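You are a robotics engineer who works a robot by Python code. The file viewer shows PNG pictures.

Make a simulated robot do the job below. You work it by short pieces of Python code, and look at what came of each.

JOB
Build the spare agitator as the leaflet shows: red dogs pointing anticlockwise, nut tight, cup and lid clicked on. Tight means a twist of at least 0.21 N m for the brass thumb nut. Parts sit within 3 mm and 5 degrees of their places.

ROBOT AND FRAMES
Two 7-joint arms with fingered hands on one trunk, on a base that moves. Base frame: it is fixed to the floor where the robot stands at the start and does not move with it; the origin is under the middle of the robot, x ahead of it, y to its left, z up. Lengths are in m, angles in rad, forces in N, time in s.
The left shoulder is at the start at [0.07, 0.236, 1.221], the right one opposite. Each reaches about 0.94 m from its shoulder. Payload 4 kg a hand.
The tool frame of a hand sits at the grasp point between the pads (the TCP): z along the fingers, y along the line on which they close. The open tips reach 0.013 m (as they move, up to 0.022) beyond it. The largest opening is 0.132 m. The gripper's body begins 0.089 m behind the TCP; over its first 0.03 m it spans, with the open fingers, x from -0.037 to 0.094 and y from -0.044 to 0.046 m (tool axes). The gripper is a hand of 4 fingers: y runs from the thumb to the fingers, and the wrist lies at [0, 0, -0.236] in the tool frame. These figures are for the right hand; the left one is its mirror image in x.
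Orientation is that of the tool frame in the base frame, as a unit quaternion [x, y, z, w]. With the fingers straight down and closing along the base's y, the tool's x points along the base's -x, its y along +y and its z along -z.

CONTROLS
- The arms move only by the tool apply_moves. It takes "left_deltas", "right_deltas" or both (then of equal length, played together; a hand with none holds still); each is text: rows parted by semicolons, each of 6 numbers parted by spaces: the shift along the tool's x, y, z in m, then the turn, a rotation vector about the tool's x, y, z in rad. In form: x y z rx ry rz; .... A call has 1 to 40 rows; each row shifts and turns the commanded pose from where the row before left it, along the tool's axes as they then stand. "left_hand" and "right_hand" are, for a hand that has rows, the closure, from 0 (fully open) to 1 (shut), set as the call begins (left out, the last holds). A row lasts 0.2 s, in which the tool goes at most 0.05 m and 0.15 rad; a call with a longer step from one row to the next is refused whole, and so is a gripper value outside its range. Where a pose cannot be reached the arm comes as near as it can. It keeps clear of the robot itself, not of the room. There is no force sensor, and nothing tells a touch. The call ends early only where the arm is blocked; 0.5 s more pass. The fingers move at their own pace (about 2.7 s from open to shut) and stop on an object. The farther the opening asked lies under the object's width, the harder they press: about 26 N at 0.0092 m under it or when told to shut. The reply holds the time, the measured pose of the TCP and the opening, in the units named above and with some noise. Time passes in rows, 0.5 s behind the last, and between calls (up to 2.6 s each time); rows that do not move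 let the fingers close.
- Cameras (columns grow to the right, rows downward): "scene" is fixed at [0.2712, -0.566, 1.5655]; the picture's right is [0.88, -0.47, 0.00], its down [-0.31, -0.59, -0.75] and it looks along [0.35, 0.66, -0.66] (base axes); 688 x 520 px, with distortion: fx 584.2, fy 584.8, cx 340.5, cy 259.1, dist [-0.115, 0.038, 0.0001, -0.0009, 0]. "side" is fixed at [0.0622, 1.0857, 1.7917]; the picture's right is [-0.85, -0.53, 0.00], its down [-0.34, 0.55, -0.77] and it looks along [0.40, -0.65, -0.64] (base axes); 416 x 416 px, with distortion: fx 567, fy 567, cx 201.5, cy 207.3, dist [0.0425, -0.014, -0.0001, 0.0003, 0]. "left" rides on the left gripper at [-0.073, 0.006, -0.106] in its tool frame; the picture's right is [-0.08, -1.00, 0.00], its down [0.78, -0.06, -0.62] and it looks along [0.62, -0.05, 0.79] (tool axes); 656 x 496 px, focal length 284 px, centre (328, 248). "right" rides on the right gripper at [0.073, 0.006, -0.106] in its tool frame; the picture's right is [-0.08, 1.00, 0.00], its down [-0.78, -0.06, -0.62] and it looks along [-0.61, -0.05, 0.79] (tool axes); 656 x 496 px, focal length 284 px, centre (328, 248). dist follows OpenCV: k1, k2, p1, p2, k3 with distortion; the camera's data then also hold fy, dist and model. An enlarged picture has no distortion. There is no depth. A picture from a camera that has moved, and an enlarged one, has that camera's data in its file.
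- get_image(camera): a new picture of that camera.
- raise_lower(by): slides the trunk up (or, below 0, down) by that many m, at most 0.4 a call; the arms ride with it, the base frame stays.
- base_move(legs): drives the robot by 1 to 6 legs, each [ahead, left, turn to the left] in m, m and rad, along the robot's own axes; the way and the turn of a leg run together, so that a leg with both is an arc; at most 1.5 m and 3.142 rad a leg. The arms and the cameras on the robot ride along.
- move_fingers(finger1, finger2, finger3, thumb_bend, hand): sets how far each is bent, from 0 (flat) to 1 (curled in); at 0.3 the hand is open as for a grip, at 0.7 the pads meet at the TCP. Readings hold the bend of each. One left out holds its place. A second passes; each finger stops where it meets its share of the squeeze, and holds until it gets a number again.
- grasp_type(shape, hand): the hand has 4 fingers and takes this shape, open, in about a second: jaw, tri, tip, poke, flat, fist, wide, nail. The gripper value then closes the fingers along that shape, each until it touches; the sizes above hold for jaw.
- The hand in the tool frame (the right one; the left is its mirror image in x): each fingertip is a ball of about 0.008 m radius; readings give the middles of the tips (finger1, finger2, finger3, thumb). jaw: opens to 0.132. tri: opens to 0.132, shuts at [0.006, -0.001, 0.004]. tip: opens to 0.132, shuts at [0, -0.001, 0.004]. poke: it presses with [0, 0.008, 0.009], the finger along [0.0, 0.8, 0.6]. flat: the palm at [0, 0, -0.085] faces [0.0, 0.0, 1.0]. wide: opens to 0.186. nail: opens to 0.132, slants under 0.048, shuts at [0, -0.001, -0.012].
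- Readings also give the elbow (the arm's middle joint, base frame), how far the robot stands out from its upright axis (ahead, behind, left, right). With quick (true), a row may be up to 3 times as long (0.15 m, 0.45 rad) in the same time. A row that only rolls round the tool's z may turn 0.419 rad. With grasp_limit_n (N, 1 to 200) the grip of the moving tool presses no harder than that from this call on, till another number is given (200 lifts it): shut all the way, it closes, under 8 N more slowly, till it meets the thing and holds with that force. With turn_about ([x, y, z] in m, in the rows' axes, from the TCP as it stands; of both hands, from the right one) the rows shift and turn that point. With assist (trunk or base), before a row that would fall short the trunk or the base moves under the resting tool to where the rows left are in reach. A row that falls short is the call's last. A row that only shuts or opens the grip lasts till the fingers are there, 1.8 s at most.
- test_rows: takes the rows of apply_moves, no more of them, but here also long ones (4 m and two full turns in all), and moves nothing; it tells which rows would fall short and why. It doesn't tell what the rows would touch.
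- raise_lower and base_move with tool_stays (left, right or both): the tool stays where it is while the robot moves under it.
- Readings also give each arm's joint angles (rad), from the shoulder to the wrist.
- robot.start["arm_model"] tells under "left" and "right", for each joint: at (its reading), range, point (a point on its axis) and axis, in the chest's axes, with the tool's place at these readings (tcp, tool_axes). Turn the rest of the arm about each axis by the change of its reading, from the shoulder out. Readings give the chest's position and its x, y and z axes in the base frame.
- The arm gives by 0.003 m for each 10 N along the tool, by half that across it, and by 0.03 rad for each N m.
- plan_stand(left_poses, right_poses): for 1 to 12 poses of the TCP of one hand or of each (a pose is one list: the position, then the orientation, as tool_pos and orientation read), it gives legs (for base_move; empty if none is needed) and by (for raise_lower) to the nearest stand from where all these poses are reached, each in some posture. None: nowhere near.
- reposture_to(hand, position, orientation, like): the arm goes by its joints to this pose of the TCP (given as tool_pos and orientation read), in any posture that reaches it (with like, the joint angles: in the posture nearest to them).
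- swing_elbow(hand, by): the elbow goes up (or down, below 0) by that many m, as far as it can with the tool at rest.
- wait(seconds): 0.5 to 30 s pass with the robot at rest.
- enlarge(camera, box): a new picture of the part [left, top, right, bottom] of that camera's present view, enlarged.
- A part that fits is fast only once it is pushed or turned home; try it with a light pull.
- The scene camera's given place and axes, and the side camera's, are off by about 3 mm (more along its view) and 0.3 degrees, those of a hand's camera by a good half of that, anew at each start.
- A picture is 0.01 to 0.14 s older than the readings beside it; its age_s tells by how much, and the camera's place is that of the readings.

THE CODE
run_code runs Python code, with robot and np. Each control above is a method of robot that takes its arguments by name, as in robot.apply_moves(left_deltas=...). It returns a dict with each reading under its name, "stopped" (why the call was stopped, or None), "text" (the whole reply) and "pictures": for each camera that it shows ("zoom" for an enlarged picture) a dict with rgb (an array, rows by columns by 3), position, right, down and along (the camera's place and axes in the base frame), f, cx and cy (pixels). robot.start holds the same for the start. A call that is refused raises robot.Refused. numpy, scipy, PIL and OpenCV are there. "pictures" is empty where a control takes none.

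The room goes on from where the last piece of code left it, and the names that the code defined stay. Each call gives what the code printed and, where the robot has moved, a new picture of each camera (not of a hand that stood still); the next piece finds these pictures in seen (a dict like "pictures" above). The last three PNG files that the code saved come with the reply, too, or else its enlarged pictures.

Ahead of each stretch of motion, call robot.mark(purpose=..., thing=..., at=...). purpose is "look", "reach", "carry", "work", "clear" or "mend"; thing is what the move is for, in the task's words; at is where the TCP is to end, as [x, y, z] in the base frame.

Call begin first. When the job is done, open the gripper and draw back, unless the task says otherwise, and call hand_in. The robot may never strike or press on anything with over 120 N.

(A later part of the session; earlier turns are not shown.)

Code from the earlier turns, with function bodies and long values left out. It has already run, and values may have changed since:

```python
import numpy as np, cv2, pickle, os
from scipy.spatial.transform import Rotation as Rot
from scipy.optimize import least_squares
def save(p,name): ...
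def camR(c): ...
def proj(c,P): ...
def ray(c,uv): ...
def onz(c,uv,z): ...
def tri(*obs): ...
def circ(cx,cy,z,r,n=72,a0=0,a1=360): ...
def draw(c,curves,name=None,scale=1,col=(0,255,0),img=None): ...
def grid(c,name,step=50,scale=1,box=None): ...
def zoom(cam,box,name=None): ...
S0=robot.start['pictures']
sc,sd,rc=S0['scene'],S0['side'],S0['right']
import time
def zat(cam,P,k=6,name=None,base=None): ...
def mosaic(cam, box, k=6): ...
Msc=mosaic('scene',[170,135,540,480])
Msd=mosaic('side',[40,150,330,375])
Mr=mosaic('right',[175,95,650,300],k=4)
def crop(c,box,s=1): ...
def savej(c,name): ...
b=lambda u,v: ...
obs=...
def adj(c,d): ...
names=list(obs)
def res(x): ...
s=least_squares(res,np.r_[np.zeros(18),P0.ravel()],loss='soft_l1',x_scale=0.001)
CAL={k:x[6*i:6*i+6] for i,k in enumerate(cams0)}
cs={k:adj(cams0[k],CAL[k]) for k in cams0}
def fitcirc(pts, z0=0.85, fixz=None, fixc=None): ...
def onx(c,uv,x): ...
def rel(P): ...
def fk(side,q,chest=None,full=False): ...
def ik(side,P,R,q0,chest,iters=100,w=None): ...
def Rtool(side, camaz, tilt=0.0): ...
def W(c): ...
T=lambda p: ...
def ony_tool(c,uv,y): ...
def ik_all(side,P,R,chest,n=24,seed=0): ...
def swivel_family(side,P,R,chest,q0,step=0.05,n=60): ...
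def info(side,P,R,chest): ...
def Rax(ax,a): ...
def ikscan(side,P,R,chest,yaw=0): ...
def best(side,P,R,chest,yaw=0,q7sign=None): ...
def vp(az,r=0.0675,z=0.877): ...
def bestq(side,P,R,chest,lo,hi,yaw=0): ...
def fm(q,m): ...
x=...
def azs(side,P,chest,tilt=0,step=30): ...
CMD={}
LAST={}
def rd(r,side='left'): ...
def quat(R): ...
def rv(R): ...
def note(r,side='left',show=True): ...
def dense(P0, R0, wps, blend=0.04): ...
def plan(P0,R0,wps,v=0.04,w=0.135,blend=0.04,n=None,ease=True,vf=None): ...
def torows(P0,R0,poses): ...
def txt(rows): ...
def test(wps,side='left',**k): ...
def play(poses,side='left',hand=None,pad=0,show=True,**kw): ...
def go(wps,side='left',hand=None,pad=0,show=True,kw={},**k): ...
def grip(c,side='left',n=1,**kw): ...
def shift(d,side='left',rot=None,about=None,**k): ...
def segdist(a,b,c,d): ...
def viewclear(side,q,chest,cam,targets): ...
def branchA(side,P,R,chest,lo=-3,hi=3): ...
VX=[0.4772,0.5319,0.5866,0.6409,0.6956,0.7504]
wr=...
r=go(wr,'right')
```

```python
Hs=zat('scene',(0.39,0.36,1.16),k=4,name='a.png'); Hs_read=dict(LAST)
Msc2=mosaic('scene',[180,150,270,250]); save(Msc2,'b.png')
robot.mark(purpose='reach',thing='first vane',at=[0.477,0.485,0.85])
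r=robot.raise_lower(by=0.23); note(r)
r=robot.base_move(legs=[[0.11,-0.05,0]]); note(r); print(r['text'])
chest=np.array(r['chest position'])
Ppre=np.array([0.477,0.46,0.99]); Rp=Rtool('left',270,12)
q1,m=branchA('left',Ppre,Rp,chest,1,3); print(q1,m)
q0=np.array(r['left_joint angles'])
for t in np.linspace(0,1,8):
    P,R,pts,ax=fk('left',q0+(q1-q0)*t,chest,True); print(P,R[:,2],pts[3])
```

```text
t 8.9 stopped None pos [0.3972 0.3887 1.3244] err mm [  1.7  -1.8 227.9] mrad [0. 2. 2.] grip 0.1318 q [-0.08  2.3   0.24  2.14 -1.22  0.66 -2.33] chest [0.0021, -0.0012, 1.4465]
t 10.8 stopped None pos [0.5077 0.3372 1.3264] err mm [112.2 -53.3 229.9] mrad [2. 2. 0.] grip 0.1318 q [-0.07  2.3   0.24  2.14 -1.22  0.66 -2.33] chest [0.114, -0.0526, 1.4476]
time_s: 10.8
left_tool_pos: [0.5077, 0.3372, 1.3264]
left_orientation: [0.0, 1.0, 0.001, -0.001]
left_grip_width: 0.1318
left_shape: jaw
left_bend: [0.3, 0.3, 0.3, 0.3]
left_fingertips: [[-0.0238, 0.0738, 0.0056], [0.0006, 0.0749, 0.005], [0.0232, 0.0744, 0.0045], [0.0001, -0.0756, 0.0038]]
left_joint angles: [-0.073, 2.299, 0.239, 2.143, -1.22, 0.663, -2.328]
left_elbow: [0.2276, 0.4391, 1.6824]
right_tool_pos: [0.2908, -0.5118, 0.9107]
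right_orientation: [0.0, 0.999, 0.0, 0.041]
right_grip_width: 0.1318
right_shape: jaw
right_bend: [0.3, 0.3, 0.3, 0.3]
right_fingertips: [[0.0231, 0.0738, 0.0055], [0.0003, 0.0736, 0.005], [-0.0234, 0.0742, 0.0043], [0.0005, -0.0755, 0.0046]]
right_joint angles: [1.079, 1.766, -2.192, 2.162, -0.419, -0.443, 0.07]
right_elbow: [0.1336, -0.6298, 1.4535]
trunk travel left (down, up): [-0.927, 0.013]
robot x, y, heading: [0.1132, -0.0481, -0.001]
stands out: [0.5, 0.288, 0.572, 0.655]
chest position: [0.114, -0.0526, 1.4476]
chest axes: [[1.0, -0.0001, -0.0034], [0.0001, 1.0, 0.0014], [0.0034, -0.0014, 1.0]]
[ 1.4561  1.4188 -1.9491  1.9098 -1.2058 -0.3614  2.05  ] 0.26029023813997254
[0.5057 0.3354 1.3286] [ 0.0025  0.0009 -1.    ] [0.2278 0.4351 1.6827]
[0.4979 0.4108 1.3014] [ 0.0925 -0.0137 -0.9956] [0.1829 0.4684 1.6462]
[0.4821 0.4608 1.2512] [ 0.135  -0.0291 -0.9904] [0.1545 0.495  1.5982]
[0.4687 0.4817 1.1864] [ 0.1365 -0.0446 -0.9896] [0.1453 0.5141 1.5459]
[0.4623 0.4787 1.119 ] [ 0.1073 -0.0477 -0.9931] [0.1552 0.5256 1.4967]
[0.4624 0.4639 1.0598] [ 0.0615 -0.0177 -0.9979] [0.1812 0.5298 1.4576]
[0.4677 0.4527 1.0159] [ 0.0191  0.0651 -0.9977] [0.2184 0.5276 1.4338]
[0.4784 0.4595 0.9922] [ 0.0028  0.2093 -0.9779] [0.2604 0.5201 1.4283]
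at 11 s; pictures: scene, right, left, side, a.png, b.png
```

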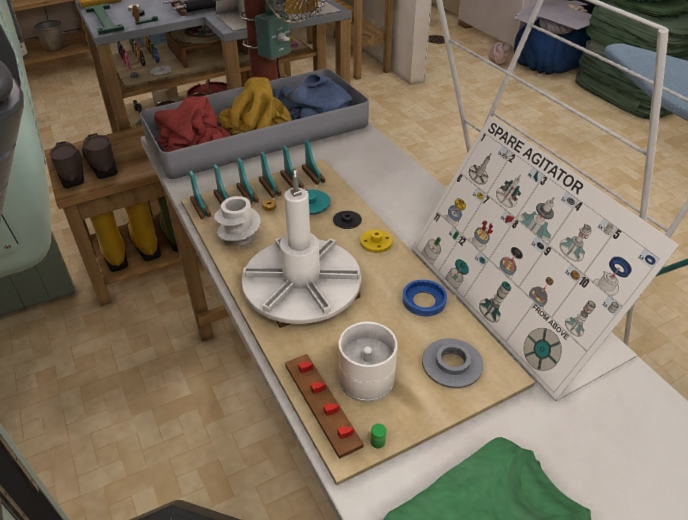

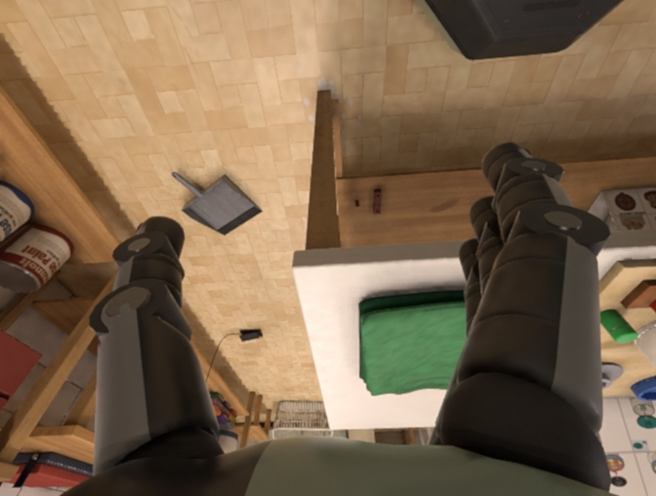

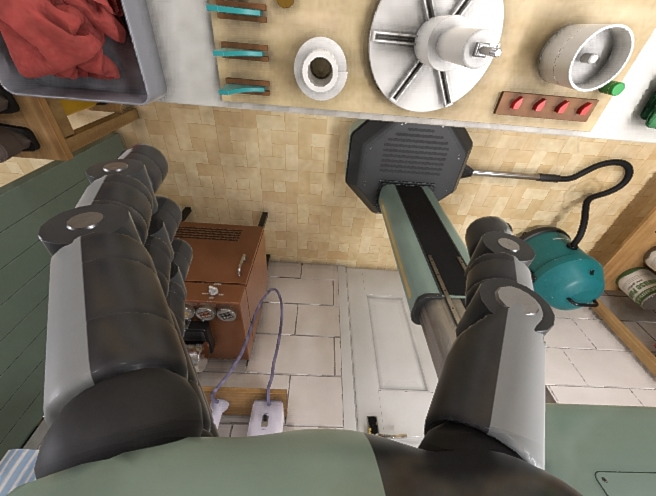

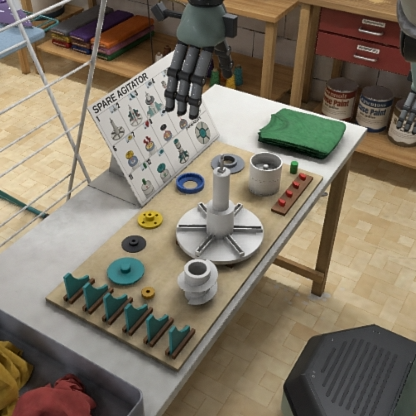

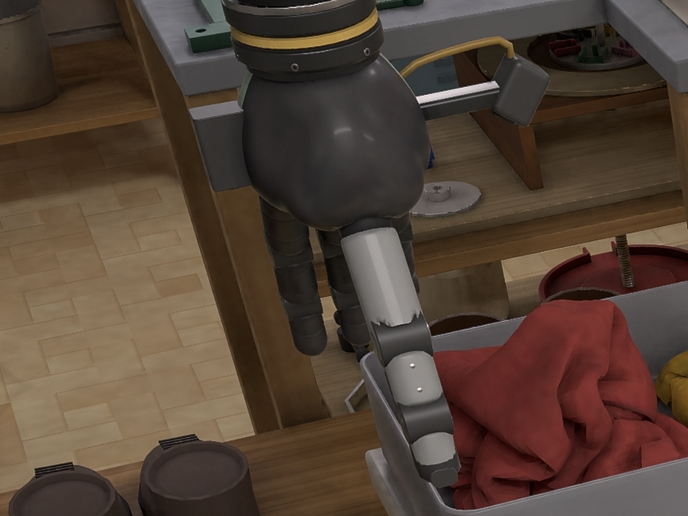

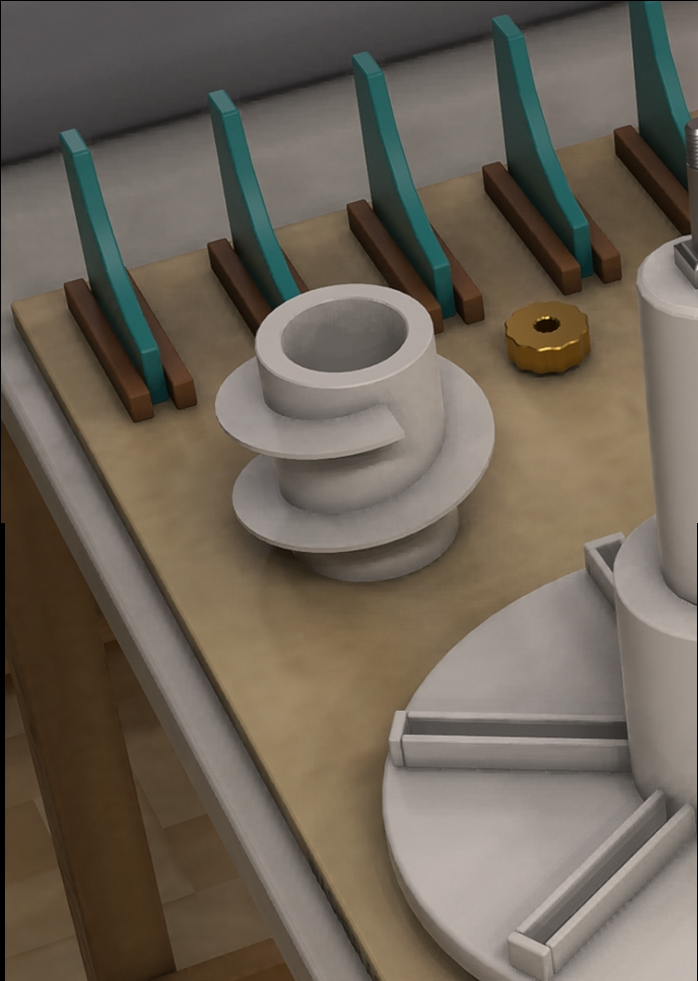

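```python
L1=mosaic('left',[200,0,640,120],k=4); L1['read']=dict(LAST); save(L1,'a.png')
Msd2=mosaic('side',[165,140,325,270]); save(Msd2,'b.png')
```

```text
at 11 s; pictures: a.png, b.png
```

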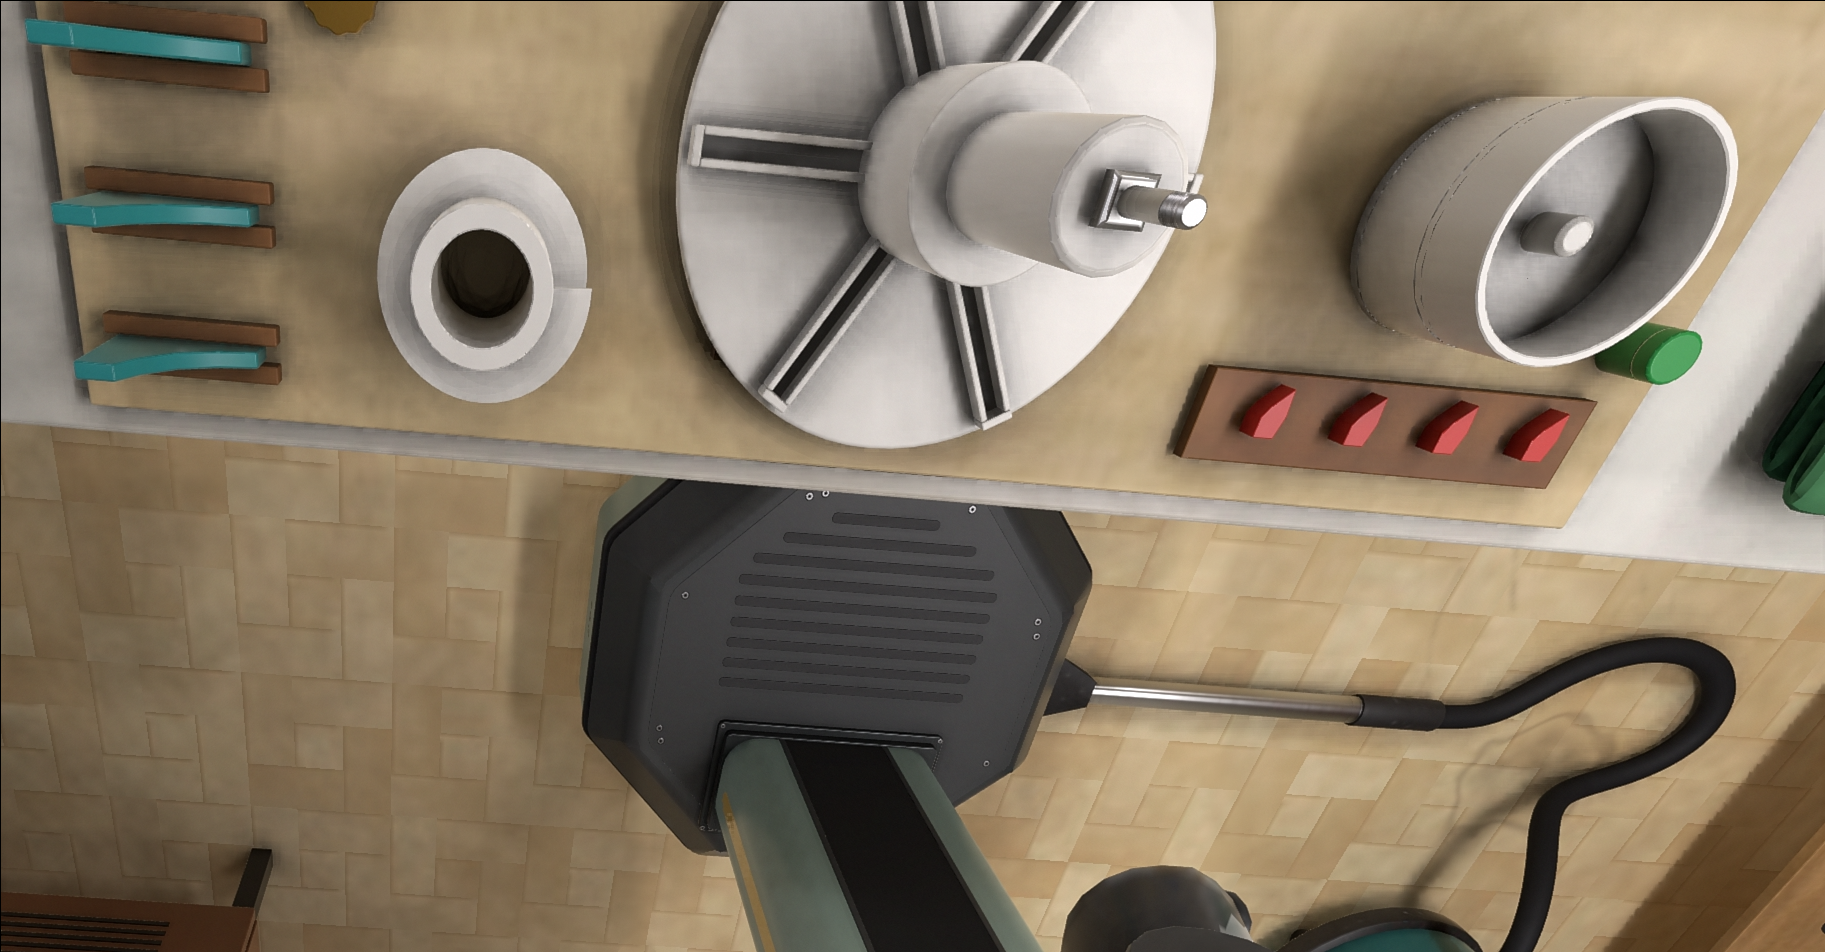

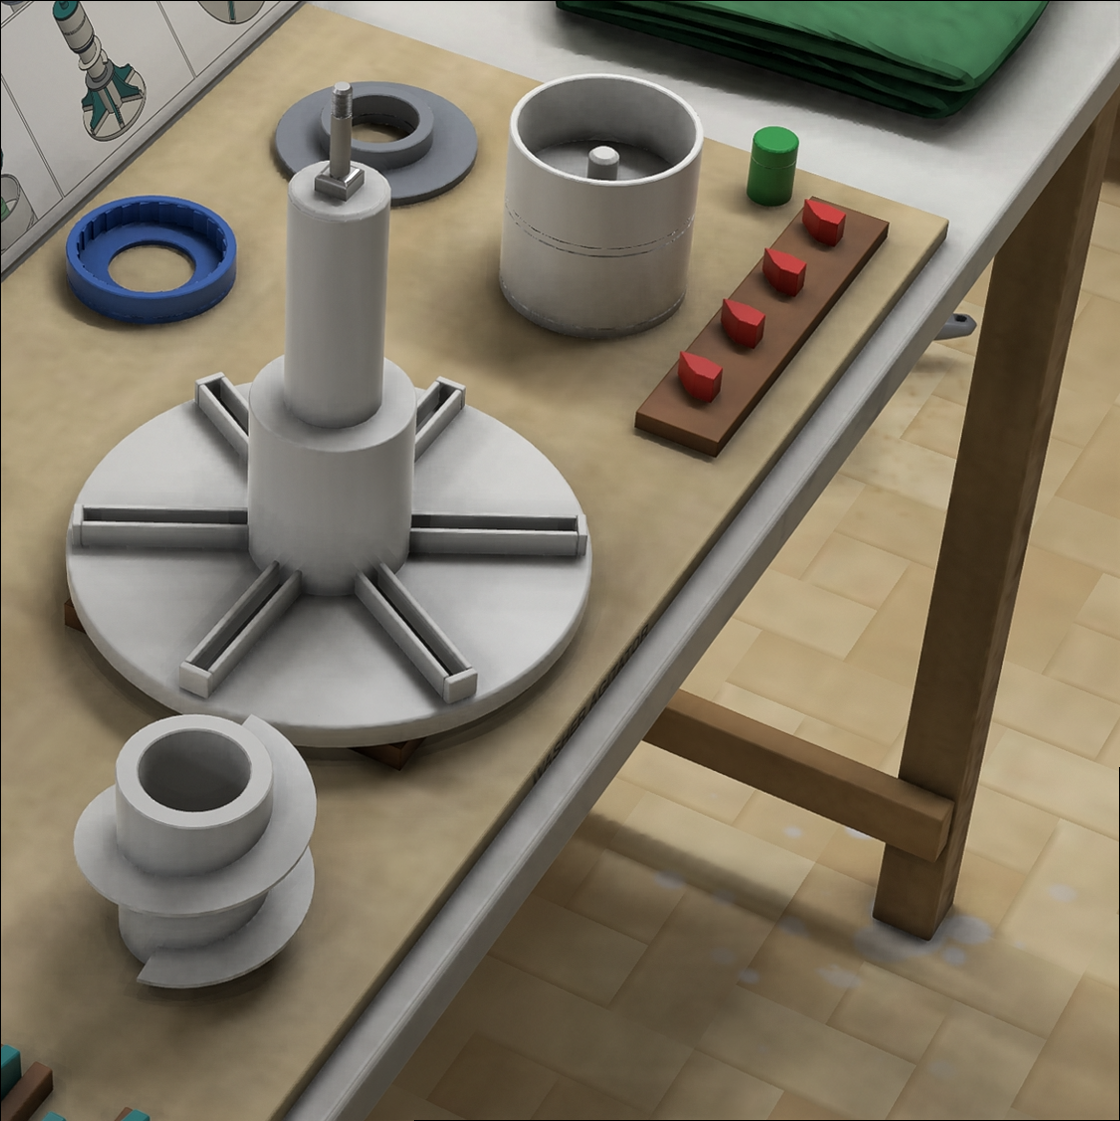

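```python
lib4=r'''
from scipy.spatial import ConvexHull
from scipy.ndimage import map_coordinates
def adj(c,d):
    e=dict(c); R=camR(c)@Rot.from_rotvec(d[3:6]).as_matrix().T
    e['position']=np.asarray(c['position'])+d[:3]; e['right'],e['down'],e['along']=R
    return e
def line(a,b,n=8,m=0.08):
    a=np.asarray(a,float);b=np.asarray(b,float); t=np.linspace(m,1-m,n)[:,None]; P=a+(b-a)*t
    return np.c_[P,np.tile((b-a)/np.linalg.norm(b-a),(n,1))]
def ring(cx,cy,z,r,n=48,a0=0,a1=360):
    a=np.radians(np.linspace(a0,a1,n,endpoint=False)); return np.c_[cx+r*np.cos(a),cy+r*np.sin(a),np.full(n,z),-np.sin(a),np.cos(a),np.zeros(n)]
def silh(c,cx,cy,z0,z1,r,n=10,T=None):
    o=np.asarray(c['position'],float)
    if T is not None: o=T[1].T@(o-T[0])
    d=o[:2]-[cx,cy]; D=np.linalg.norm(d); a=np.arctan2(d[1],d[0]); b=np.arccos(min(r/D,0.9999))
    return np.vstack([line((cx+r*np.cos(a+s*b),cy+r*np.sin(a+s*b),z0),(cx+r*np.cos(a+s*b),cy+r*np.sin(a+s*b),z1),n) for s in (1,-1)])
def xf(E,P,R):
    E=np.atleast_2d(E)
    if E.shape[1]==3: return E@R.T+P
    return np.c_[E[:,:3]@R.T+P,E[:,3:]@R.T]
def Rz(deg): return Rot.from_euler('z',deg,degrees=True).as_matrix()
def hull(V):
    e=ConvexHull(V).equations; _,i=np.unique(np.round(e,5),axis=0,return_index=True); return e[i]
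def cylV(cx,cy,z0,z1,r,n=24): return np.vstack([ring(cx,cy,z,r,n)[:,:3] for z in (z0,z1)])
def boxV(x0,x1,y0,y1,z0,z1): return np.array([[x,y,z] for x in (x0,x1) for y in (y0,y1) for z in (z0,z1)],float)
def visible(c,P,occ,eps=0.0006):
    o=np.asarray(c['position'],float); d=P-o; vis=np.ones(len(P),bool)
    for e in occ:
        a=e[:,:3]@o+e[:,3]+eps; b=d@e[:,:3].T
        with np.errstate(divide='ignore',invalid='ignore'): t=-a/b
        t0=np.where(b<0,t,-np.inf).max(1); t1=np.where(b>0,t,np.inf).min(1)
        vis&=~((t0<t1)&(t0<1)&(t1>0))
    return vis
def prep(c):
    if '_lab' not in c:
        im=np.asarray(c['rgb']).astype(np.float32)/255
        c['_lab']=cv2.GaussianBlur(cv2.cvtColor(im,cv2.COLOR_RGB2Lab),(0,0),0.8)
    return c['_lab']
def search(c,E,k,occ=(),thr=1.2):
    lab=prep(c); H,Wd=lab.shape[:2]; P=E[:,:3]
    uv=proj(c,P); t=proj(c,P+1e-4*E[:,3:])-uv; tl=np.linalg.norm(t,axis=1); t/=np.maximum(tl,1e-9)[:,None]; n=np.c_[-t[:,1],t[:,0]]
    dep=(P-np.asarray(c['position']))@camR(c)[2]
    ok=(dep>0.02)&(uv[:,0]>k+4)&(uv[:,0]<Wd-k-5)&(uv[:,1]>k+4)&(uv[:,1]<H-k-5)&(tl>0.15*1e-4*c['f']/np.maximum(dep,0.02))
    if c.get('mask') is not None:
        ui=np.clip(np.round(uv).astype(int),0,[Wd-1,H-1]); ok&=~c['mask'][ui[:,1],ui[:,0]]
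    if len(occ): ok[ok]=visible(c,P[ok],occ)
    idx=np.nonzero(ok)[0]
    if len(idx)==0: return idx,np.zeros((0,2)),np.zeros((0,2))
    s=np.arange(-k-1,k+1.01,0.5); w=np.array([-2,0,2.])
    X=uv[idx,None,None,:]+s[None,:,None,None]*n[idx,None,None,:]+w[None,None,:,None]*t[idx,None,None,:]
    pr=np.stack([map_coordinates(lab[...,j],[X[...,1],X[...,0]],order=1,mode='nearest').mean(2) for j in range(3)],-1)
    g=np.linalg.norm(pr[:,2:]-pr[:,:-2],axis=2); s=s[1:-1]
    lm=(g[:,1:-1]>=g[:,:-2])&(g[:,1:-1]>g[:,2:]); scv=np.sqrt(g[:,1:-1])*lm*np.exp(-0.5*(s[1:-1]/(0.7*k))**2)
    j=scv.argmax(1)+1; r=np.arange(len(idx)); good=(g[r,j]>thr)&(scv.max(1)>0)
    den=g[r,j-1]-2*g[r,j]+g[r,j+1]; off=s[j]+0.25*(g[r,j-1]-g[r,j+1])/np.where(np.abs(den)<1e-9,-1,den)
    return idx[good],(uv[idx]+off[:,None]*n[idx])[good],n[idx][good]
def efit(fn,x0,sig,ks=(8,5,3),occ=(),thr=1.2,verbose=True,extra=None):
    # fn(x)-> list of (cam,E[,occ]); prior sig around x0
    x0=np.array(x0,float); sig=np.array(sig,float)*np.ones(len(x0)); u=np.zeros(len(x0))
    for k in ks:
        V=fn(x0+u*sig); M=[search(v[0],v[1],k,v[2] if len(v)>2 else occ,thr) for v in V]
        def f(u):
            o=[((proj(v[0],v[1][i,:3])-p)*n).sum(1) for v,(i,p,n) in zip(fn(x0+u*sig),M) if len(i)]
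            r=np.concatenate(o) if o else np.zeros(0); fs=max(1.0,k/3); r=np.sign(r)*fs*np.sqrt(np.log1p((r/fs)**2))
            return np.r_[r/2,u] if extra is None else np.r_[r/2,u,extra(x0+u*sig)]
        s=least_squares(f,u,method='lm' if len(x0)<30 else 'trf',max_nfev=15*(len(x0)+1) if len(x0)<30 else 12); u=s.x
    x=x0+u*sig
    sd_=np.sqrt(np.diag(np.linalg.inv(s.jac.T@s.jac)))*sig; efit.sd=sd_; efit.M=M; efit.V=fn(x)
    efit.res=[((proj(v[0],v[1][i,:3])-p)*n).sum(1) if len(i) else np.zeros(0) for v,(i,p,n) in zip(efit.V,M)]
    if verbose: print('edge fit:',[(len(r),round(float(np.median(np.abs(r))),2) if len(r) else None) for r in efit.res])
    return x
def dots(c,E,name=None,occ=(),col=(255,0,0),img=None,r=1.3):
    im=np.ascontiguousarray(np.asarray(c['rgb']).astype(np.uint8)).copy() if img is None else img
    P=E[:,:3]; ok=((P-np.asarray(c['position']))@camR(c)[2])>0.02
    if len(occ): ok&=visible(c,P,occ)
    for u in proj(c,P[ok]):
        if np.abs(u).max()<1e4: cv2.circle(im,tuple(np.round(u*16).astype(int).tolist()),int(r*16),col,-1,cv2.LINE_AA,4)
    if name: save(im,name)
    return im
# ---- model
def vaneprof(G): return np.array([[0,0],[0,G['vh']],[G['s1'],G['vh']],[G['s2'],G['h2']],[G['s3'],G['h3']],[G['s4'],G['h4']],[G['vl'],G['h5']],[G['vl'],0]])
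def vaneE(G,n=7,bottom=False):
    # local: x outward from tall edge, y thickness, z up from the bottom
    p=vaneprof(G); t=G['vt']/2; E=[]
    for y in (-t,t):
        for i in range(8 if bottom else 7):
            a,b=p[i],p[(i+1)%8]; E.append(line((a[0],y,a[1]),(b[0],y,b[1]),n*2 if i in(0,7) else n))
    for i in (1,2,6)+((0,7) if bottom else ()): E.append(line((p[i,0],-t,p[i,1]),(p[i,0],t,p[i,1]),3,0.3))
    return np.vstack(E)
def vaneV(G):
    p=vaneprof(G); t=G['vt']/2
    return [np.array([[x,y,z] for y in(-t,t) for x,z in [(0,0),(0,p[i+1,1]),(0,p[i,1]),(p[i,0],p[i,1]),(p[i+1,0],p[i+1,1]),(p[i+1,0],0)]]) for i in (2,3,4,5)]
def grooveE(G,n=10):
    E=[]; z=G['gz']
    for y in (-G['gi'],G['gi'],-G['go'],G['go']): E.append(line((0.036,y,z),(G['ge'],y,z),n))
    E.append(line((G['ge'],-G['gi'],z),(G['ge'],G['gi'],z),4,0.2)); E.append(line((G['ge2'],-G['go'],z),(G['ge2'],G['go'],z),4,0.2))
    return np.vstack(E)
def baseE(G,c):
    cx,cy=G['cx'],G['cy']; o=np.array([cx,cy,0]); g=grooveE(G)
    E=[xf(g,o,Rz(G['ga']+30+60*i)) for i in range(6)]
    E+=[ring(cx,cy,G['dz'],G['dr'],90),ring(cx,cy,G['hz'],G['hr'],48),silh(c,cx,cy,0.855,G['hz'],G['hr2']),silh(c,cx,cy,G['hz'],1.016,G['pr'],14),silh(c,cx,cy,1.028,1.055,G['br'],8)]
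    return np.vstack(E)
def baseV(G):
    cx,cy=G['cx'],G['cy']; o=np.array([cx,cy,0])
    V=[cylV(cx,cy,G['dz']-0.009,G['dz'],G['dr'],48),cylV(cx,cy,G['dz'],G['hz'],G['hr2']),cylV(cx,cy,G['hz'],1.019,G['pr']),cylV(cx,cy,1.019,1.067,0.004)]
    return V
def railE(G,i):
    E=[]; z=G['rz']
    for x in (-G['ro'],-G['ri'],G['ri'],G['ro']): E.append(line((x,G['ry0'],z),(x,G['ry1'],z),8))
    for s in (1,-1):
        for y in (G['ry0'],G['ry1']): E.append(line((s*G['ri'],y,z),(s*G['ro'],y,z),3,0.25))
    return xf(np.vstack(E),boardP(G,G['rx0']+G['rdx']*i,0),Rz(G['ba']))
def boardP(G,x,y): return np.array([0.5706,0.1619,0])+Rz(G['ba'])@np.array([x-0.5706,y-0.1619,0])
def rectE(G,x0,x1,y0,y1,z,n):
    p=[boardP(G,*q)+[0,0,z] for q in ((x0,y0),(x1,y0),(x1,y1),(x0,y1))]
    return np.vstack([line(p[i],p[(i+1)%4],n[i%2],0.04) for i in range(4)])
def vanepose(G,i): return np.array([G[f'vx{i}'],G[f'vy{i}'],G['bz']]),Rz(270+G[f'va{i}'])
def staticE(G,c,racked=range(6)):
    E=[baseE(G,c),rectE(G,G['bx0'],G['bx1'],G['by0'],G['by1'],G['bz'],(25,50)),rectE(G,G['kx0'],G['kx1'],G['ky0'],G['ky1'],G['kz'],(6,20))]
    E+=[railE(G,i) for i in range(6)]; v=vaneE(G); E+=[xf(v,*vanepose(G,i)) for i in racked]
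    return np.vstack(E)
'''
open('lib4.py','w').write(lib4); exec(lib4)
G=dict(cx=0.5706,cy=0.1619,ga=-0.2,gz=0.8497,gi=0.0043,go=0.0067,ge=0.1024,ge2=0.1063,dz=0.8394,dr=0.1093,hz=0.9165,hr=0.0335,hr2=0.0337,pr=0.02,br=0.004,
 ba=-0.12,bz=0.813,bx0=0.447,bx1=0.8045,by0=-0.2166,by1=0.539,kx0=0.4657,kx1=0.5055,ky0=-0.187,ky1=0.0025,kz=0.823,
 rz=0.8262,ri=0.0045,ro=0.0115,ry0=0.4452,ry1=0.524,rx0=0.4768,rdx=0.0547,
 vh=0.0785,vt=0.0065,vl=0.0675,s1=0.0165,s2=0.0234,h2=0.059,s3=0.0352,h3=0.0413,s4=0.0518,h4=0.03,h5=0.0253)
for i in range(6): G[f'vx{i}']=VX[i]+0.0005; G[f'vy{i}']=0.5198; G[f'va{i}']=0.0
PARTS=dict(auger=(0.5188,0.351,0.813,0.897,0.0286),cup=(0.5693,-0.0826,0.813,0.902,0.0437),green=(0.5275,-0.189,0.813,0.846,0.011),blue=(0.7485,0.02,0.813,0.829,0.0403),
  yellow=(0.7555,0.2035,0.813,0.823,0.0324),black=(0.7389,0.296,0.813,0.8174,0.0306),nut=(0.6107,0.4138,0.813,0.828,0.0152),lid=(0.6963,0.3842,0.813,0.8236,0.0433),grey=(0.7085,-0.122,0.813,0.8183,0.0503),aug2=(0.5188,0.351,0.82,0.885,0.043))
def occs(G,racked=range(6),parts=None,extra=()):
    V=baseV(G)+[cylV(*PARTS[k]) for k in (PARTS if parts is None else parts)]
    for i in racked: V+=[xf(v,*vanepose(G,i)) for v in vaneV(G)]
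    return [hull(v) for v in V+list(extra)]
OCC=occs(G)
# initial pose of the left camera from points
Pn=dict(zip(names,x[18:].reshape(-1,3)))
ob={'bNL':(92,404),'bNR':(1561,527),'rNL':(1183,457),'rFL':(1218,366),'rNR':(1547,488),'rFR':(1596,401),'green':(1674,356),'pin':(1578,234),'bolt':(1194,211),'d1':(1295,388),'d4':(1569,412)}
s=least_squares(lambda d:np.concatenate([proj(adj(L1,d),Pn[k])[0]-u for k,u in ob.items()]),np.zeros(6),x_scale=0.001); print(s.x,s.fun.round(1))
C4=adj(L1,s.x); dots(C4,staticE(G,C4),'a.png',OCC)
```

```text
Traceback (most recent call last):
  File "code29", line 139, in <module>
    Pn=dict(zip(names,x[18:].reshape(-1,3)))
                      ~^^^^^
TypeError: 'float' object is not subscriptable
at 11 s; pictures: none, as the robot has not moved
```

```python
Pn={n:tri(*[(cs[k],uv) for k,uv in obs[n].items()])[0] for n in names}
ob={'bNL':(92,404),'bNR':(1561,527),'rNL':(1183,457),'rFL':(1218,366),'rNR':(1547,488),'rFR':(1596,401),'green':(1674,356),'pin':(1578,234),'bolt':(1194,211),'d1':(1295,388),'d4':(1569,412)}
s=least_squares(lambda d:np.concatenate([proj(adj(L1,d),Pn[k])[0]-u for k,u in ob.items()]),np.zeros(6),x_scale=0.001); print(s.x,s.fun.round(1))
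dL1=s.x
views=[Msc,Msc2,Msd,Msd2,Mr,L1]; vi=[0,0,1,1,2,3]
for c in views: prep(c)
# masks for the hands in the early pictures
def polymask(c,*polys):
    m=np.zeros(c['rgb'].shape[:2],np.uint8)
    for p in polys: cv2.fillPoly(m,[np.array(p,np.int32)],1)
    c['mask']=m>0
polymask(Msc,[(0,0),(420,0),(540,480),(535,645),(440,645),(280,200),(170,280),(0,280)])
polymask(Msd,[(910,0),(1420,0),(1420,290),(1350,390),(1270,400),(1190,715),(985,660),(1020,150),(910,150)])
polymask(Mr,[(1130,953),(1130,590),(1170,420),(1230,230),(1340,180),(1430,230),(1570,300),(1600,420),(1750,530),(1705,953)])
keys=[k for k in G if k not in('cx','cy','bz','ba')]
sigk=[0.5 if k in('ga',) or k.startswith('va') else 0.001 for k in keys]
x0=np.r_[CAL['sc'],CAL['sd'],CAL['r'],dL1,[G[k] for k in keys]]
def fn(x):
    g=dict(G); g.update(zip(keys,x[24:])); out=[]
    for c,i in zip(views,vi):
        cc=adj(c,x[6*i:6*i+6]); out.append((cc,staticE(g,cc)))
    return out
t=time.time()
xs=efit(fn,x0,np.r_[[0.002]*24,sigk],ks=(6,4,3),occ=OCC); print(time.time()-t)
print(xs[:24].reshape(4,6)); print({k:round(float(v),4) for k,v in zip(keys,xs[24:])})
V=fn(xs); dots(*V[5],'a.png',OCC); dots(crop(V[0][0],[50,20,1400,1200]),V[0][1],'b.png',OCC)
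```

```text
[-0.0012 -0.001  -0.0024 -0.002  -0.0032 -0.0051] [ 0.4 -0.4  1.6 -1.5 -3.3 -0.7 -1.4  0.2 -0.8 -0.3  2.  -0.1 -0.2  0.2 -0.7  1.2  0.9 -0.2  0.2  1.   0.6  0.2]
edge fit: [(1051, 0.22), (638, 0.24), (959, 0.29), (531, 0.26), (753, 0.22), (718, 0.35)]
179.56540250778198
[[-0.0013 -0.0014  0.0034  0.006   0.0022 -0.0012]
 [-0.002  -0.0027 -0.0026 -0.0018  0.0007 -0.0022]
 [ 0.0024  0.0034 -0.0029  0.0007  0.0019  0.001 ]
 [-0.0003 -0.0013 -0.0024 -0.0008 -0.0017 -0.004 ]]
{'ga': -0.152, 'gz': 0.8496, 'gi': 0.004, 'go': 0.0067, 'ge': 0.1027, 'ge2': 0.1064, 'dz': 0.837, 'dr': 0.1093, 'hz': 0.9153, 'hr': 0.0336, 'hr2': 0.0339, 'pr': 0.0198, 'br': 0.004, 'bx0': 0.4464, 'bx1': 0.8048, 'by0': -0.2165, 'by1': 0.5402, 'kx0': 0.466, 'kx1': 0.5058, 'ky0': -0.1866, 'ky1': 0.0027, 'kz': 0.8232, 'rz': 0.8254, 'ri': 0.0044, 'ro': 0.0118, 'ry0': 0.4458, 'ry1': 0.5252, 'rx0': 0.4762, 'rdx': 0.0548, 'vh': 0.0778, 'vt': 0.0064, 'vl': 0.0667, 's1': 0.0161, 's2': 0.0229, 'h2': 0.0589, 's3': 0.0353, 'h3': 0.0402, 's4': 0.0512, 'h4': 0.0288, 'h5': 0.0246, 'vx0': 0.4769, 'vy0': 0.5204, 'va0': -0.2168, 'vx1': 0.5317, 'vy1': 0.5203, 'va1': -0.2447, 'vx2': 0.5864, 'vy2': 0.5201, 'va2': -0.2169, 'vx3': 0.6412, 'vy3': 0.52, 'va3': -0.1102, 'vx4': 0.696, 'vy4': 0.5199, 'va4': -0.1283, 'vx5': 0.7507, 'vy5': 0.5197, 'va5': -0.1485}
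at 11 s; pictures: a.png, b.png
```

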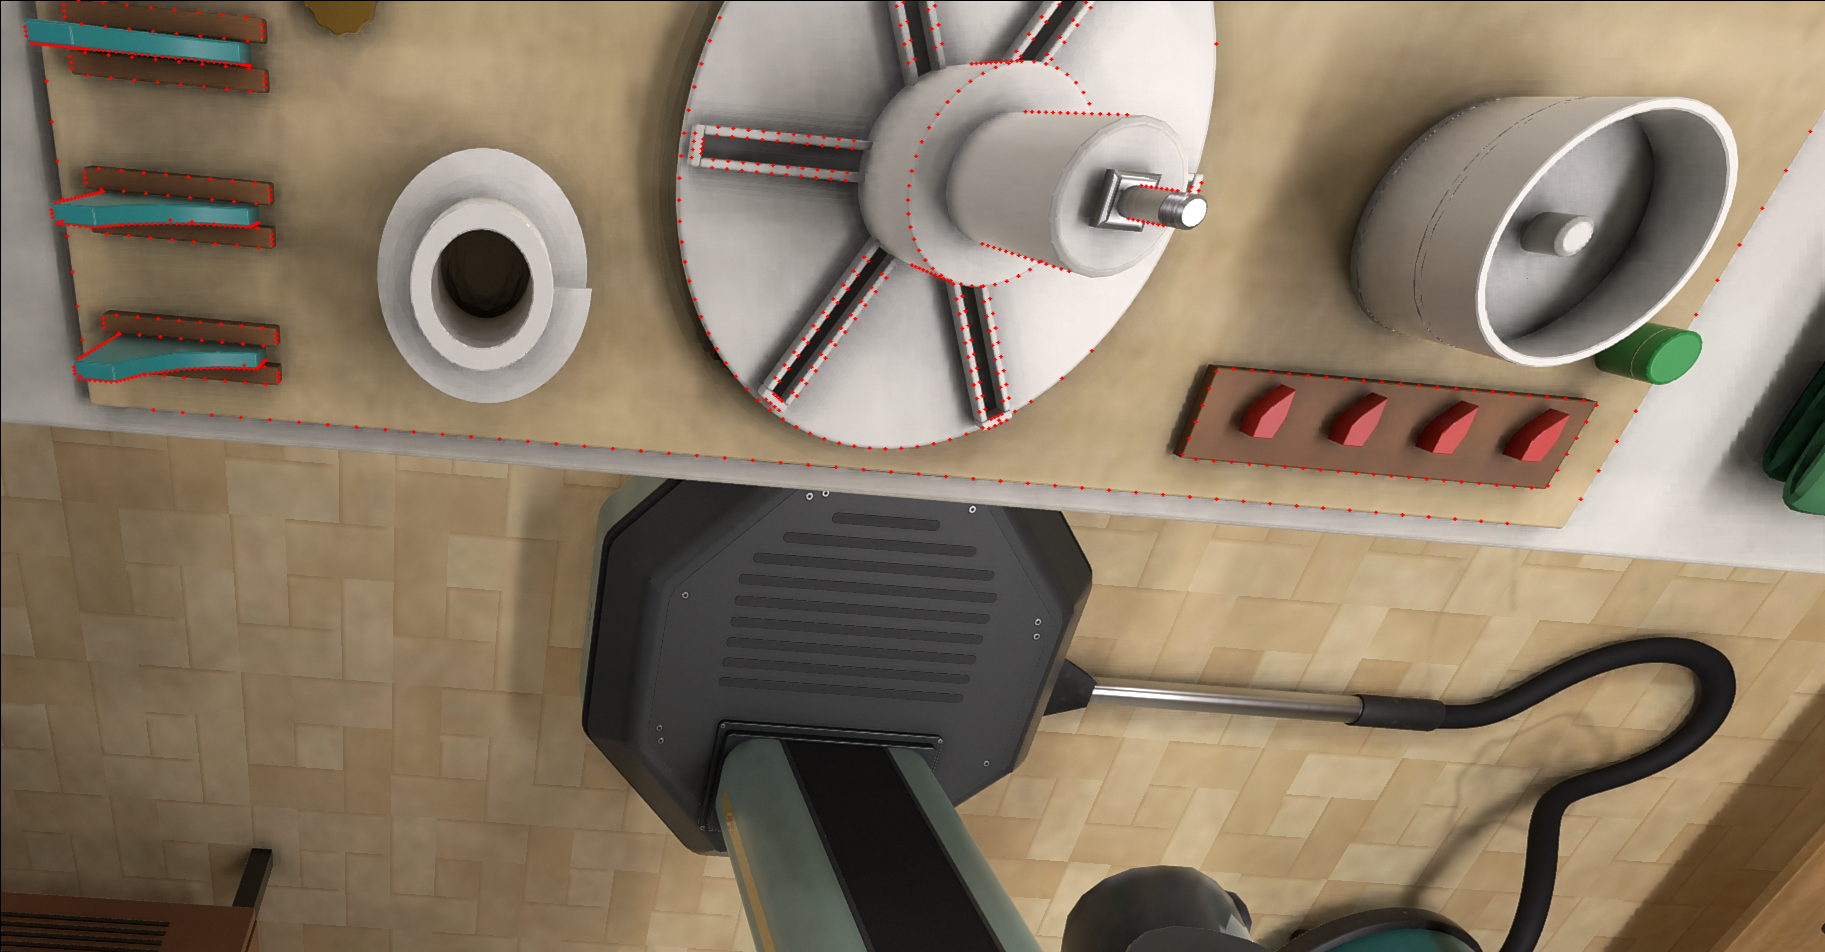

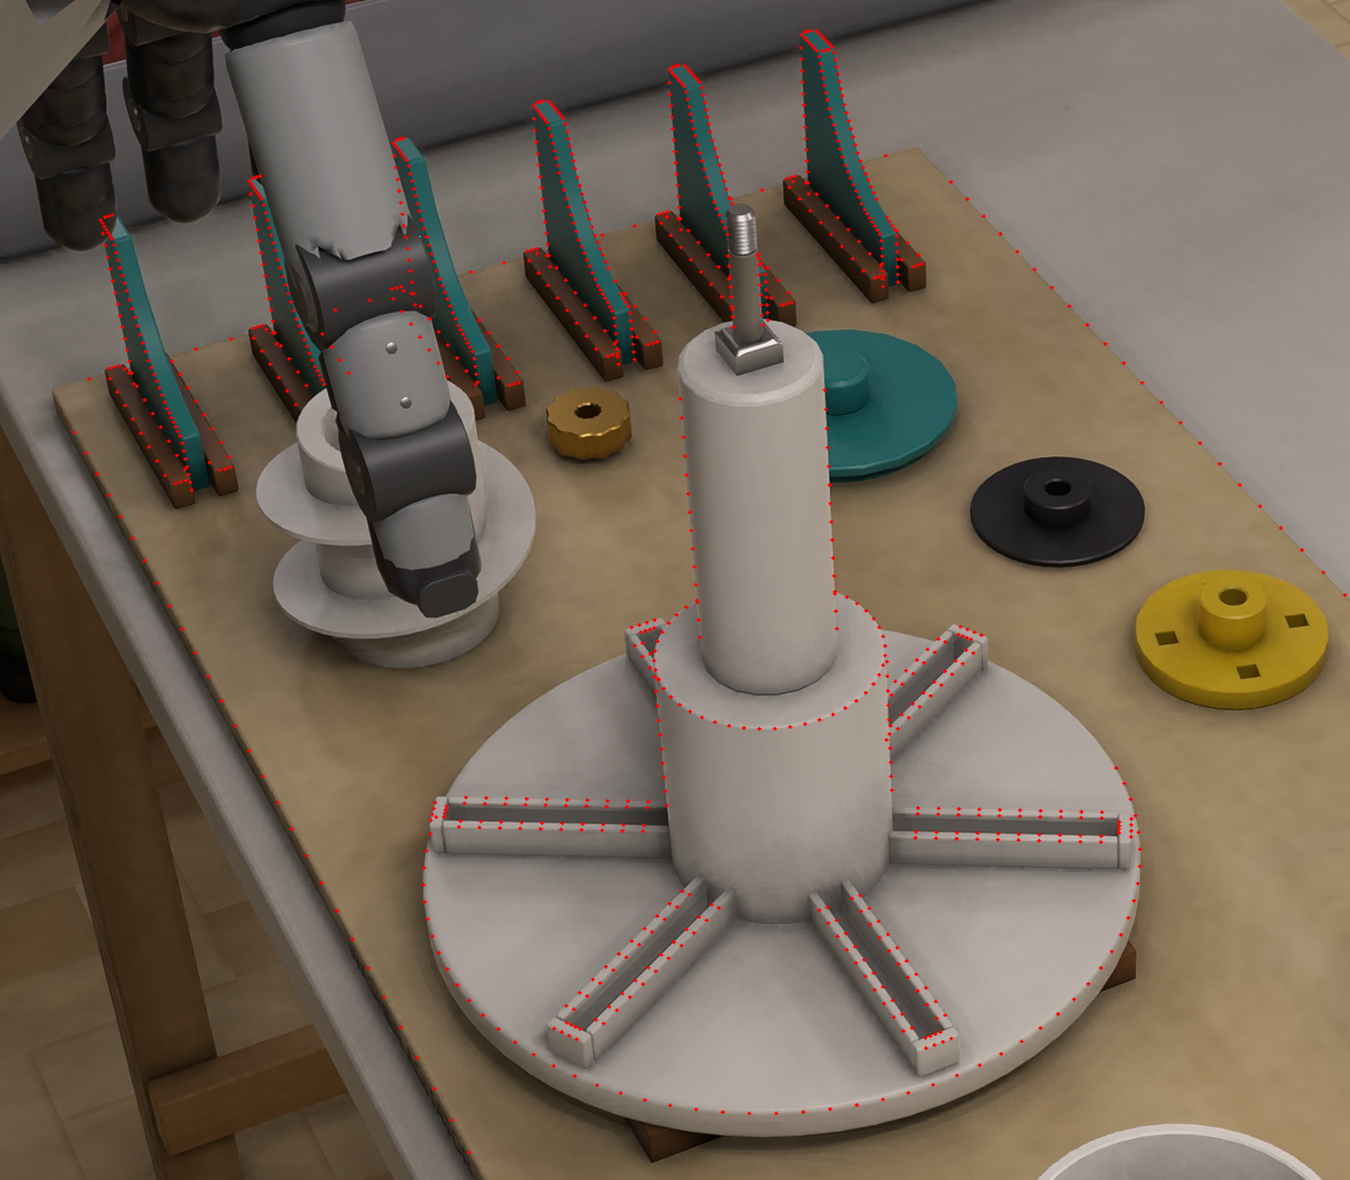

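```python
G.update({k:float(v) for k,v in zip(keys,xs[24:])}); CAL['sc']=xs[:6].copy(); CAL['sd']=xs[6:12].copy()
HE=[dict(cam=adj({k:v for k,v in L1.items() if k in('position','right','down','along')},xs[18:24]),read=L1['read'],given=L1,cmd=None)]
OCC=occs(G)
pickle.dump((G,CAL),open('G.pkl','wb'))
Ppre=np.array([0.477,0.46,1.01]); Rp=Rtool('left',270,12)
q1,m=branchA('left',Ppre,Rp,chest,1,3); print(q1,m)
robot.mark(purpose='reach',thing='first vane',at=[0.477,0.486,0.853])
r=robot.reposture_to(hand='left',position=Ppre.tolist(),orientation=quat(Rp),like=q1.tolist())
CMD['left']=(Ppre,Rp); note(r); print(r['text'])
```

```text
[ 1.1452  1.4501 -1.5389  1.9358 -1.3178 -0.3706  2.05  ] 0.14827814732406153
t 16.3 stopped None pos [0.4759 0.461  1.0101] err mm [-1.1  1.   0.1] mrad [ 0. -0.  1.] grip 0.1319 q [ 1.1   1.45 -1.49  1.94 -1.33 -0.38  2.06] chest [0.1116, -0.0504, 1.4475]
time_s: 16.3
left_tool_pos: [0.4759, 0.461, 1.0101]
left_orientation: [0.703, 0.704, 0.074, -0.074]
left_grip_width: 0.1319
left_shape: jaw
left_bend: [0.3, 0.3, 0.3, 0.3]
left_fingertips: [[-0.0238, 0.0738, 0.0056], [0.0006, 0.0749, 0.005], [0.0232, 0.0744, 0.0045], [0.0001, -0.0756, 0.0038]]
left_joint angles: [1.1, 1.449, -1.487, 1.943, -1.328, -0.375, 2.058]
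left_elbow: [0.2452, 0.5308, 1.4169]
right_tool_pos: [0.2894, -0.5096, 0.9104]
right_orientation: [0.001, 0.999, -0.001, 0.043]
right_grip_width: 0.1318
right_shape: jaw
right_bend: [0.3, 0.3, 0.3, 0.3]
right_fingertips: [[0.0231, 0.0738, 0.0055], [0.0003, 0.0736, 0.005], [-0.0234, 0.0742, 0.0043], [0.0005, -0.0755, 0.0046]]
right_joint angles: [1.082, 1.766, -2.19, 2.164, -0.424, -0.442, 0.072]
right_elbow: [0.1341, -0.6306, 1.452]
trunk travel left (down, up): [-0.927, 0.013]
robot x, y, heading: [0.1127, -0.0479, -0.001]
stands out: [0.451, 0.288, 0.645, 0.653]
chest position: [0.1116, -0.0504, 1.4475]
chest axes: [[1.0, 0.0, -0.0013], [0.0, 1.0, 0.0001], [0.0013, -0.0001, 1.0]]
at 16 s; pictures: scene, left, side
```

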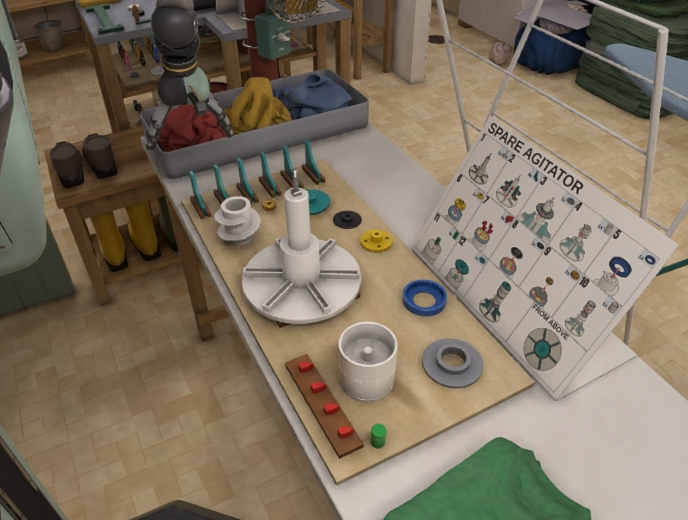

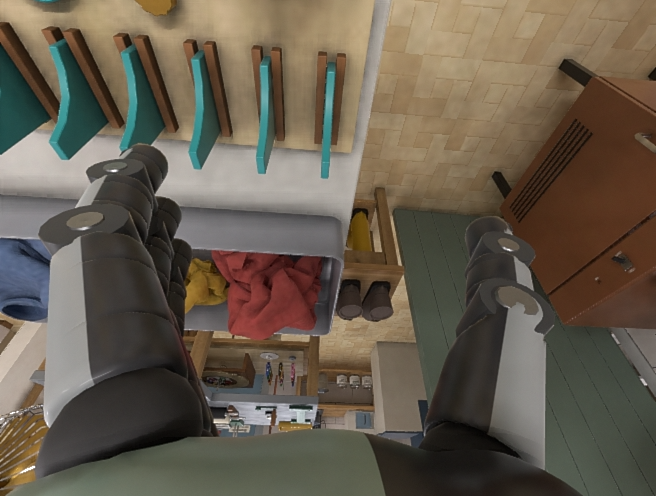

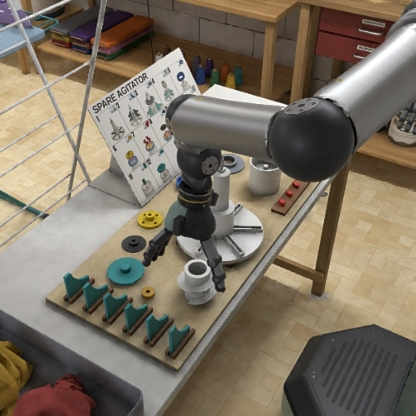

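```python
def bare(c): return {k:np.array(c[k],float) for k in('position','right','down','along')}
def handmask(c,dil=4):
    # dark, grey parts joined to the picture's lower edge are the hand
    im=cv2.GaussianBlur(np.asarray(c['rgb']).astype(np.float32),(0,0),1.5)
    m=(im.max(2)<70)&((im.max(2)-im.min(2))<22)
    m=cv2.morphologyEx(m.astype(np.uint8),cv2.MORPH_OPEN,np.ones((9,9),np.uint8))
    c['mask']=cv2.dilate(m,np.ones((2*dil+1,2*dil+1),np.uint8))>0
RACK=list(range(6)); ONB=list(PARTS); EXTRA=[]; XE=[]
def staticAll(c): return np.vstack([staticE(G,c,RACK)]+XE)
def pnp(c,c0=None,ks=(16,8,4,3),occ=None,sig=(0.003,0.006),name=None):
    prep(c); occ=occs(G,RACK,ONB,EXTRA) if occ is None else occ
    c0=c if c0 is None else {**c,**bare(c0)}
    E=staticAll(c0)
    d=efit(lambda d:[(adj(c0,d),E)],np.zeros(6),[sig[0]]*3+[sig[1]]*3,ks,occ)
    cc=adj(c0,d); print('pnp corr',d[:3]*1000,d[3:]*1000,'sd',(efit.sd*1000).round(2))
    if name: dots(cc,E,name,occ)
    return cc
L2=mosaic('left',[0,0,400,190],k=3); handmask(L2)
C=pnp(L2,name='a.png'); HE.append(dict(cam=bare(C),read=dict(LAST),given=bare(L2),cmd=CMD['left']))
robot.mark(purpose='reach',thing='first vane',at=[0.477,0.486,0.853])
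r=go([(np.array([0.477,0.478,0.935]),Rp)],hand=0.76,n=9)
print(r['left_fingertips'],r['left_bend'])
```

```text
edge fit: [(610, 0.69)]
pnp corr [-0.5975  1.0103  0.5432] [ 0.003   1.5222 -2.0401] sd [0.3  0.47 0.33 1.77 1.04 0.65]
t 19.1 stopped None pos [0.4765 0.4773 0.935 ] err mm [-0.5 -0.7  0. ] mrad [-2.  0.  0.] grip 0.0307 q [ 0.96  1.38 -1.55  1.77 -1.1  -0.41  1.92] chest [0.1119, -0.0502, 1.4476]
[[-0.0228, 0.0218, 0.0052], [-0.0001, 0.0212, 0.0045], [0.0229, 0.0218, 0.0048], [-0.0002, -0.0239, 0.0035]] [0.62, 0.62, 0.62, 0.61]
at 19 s; pictures: scene, left, side, a.png
```

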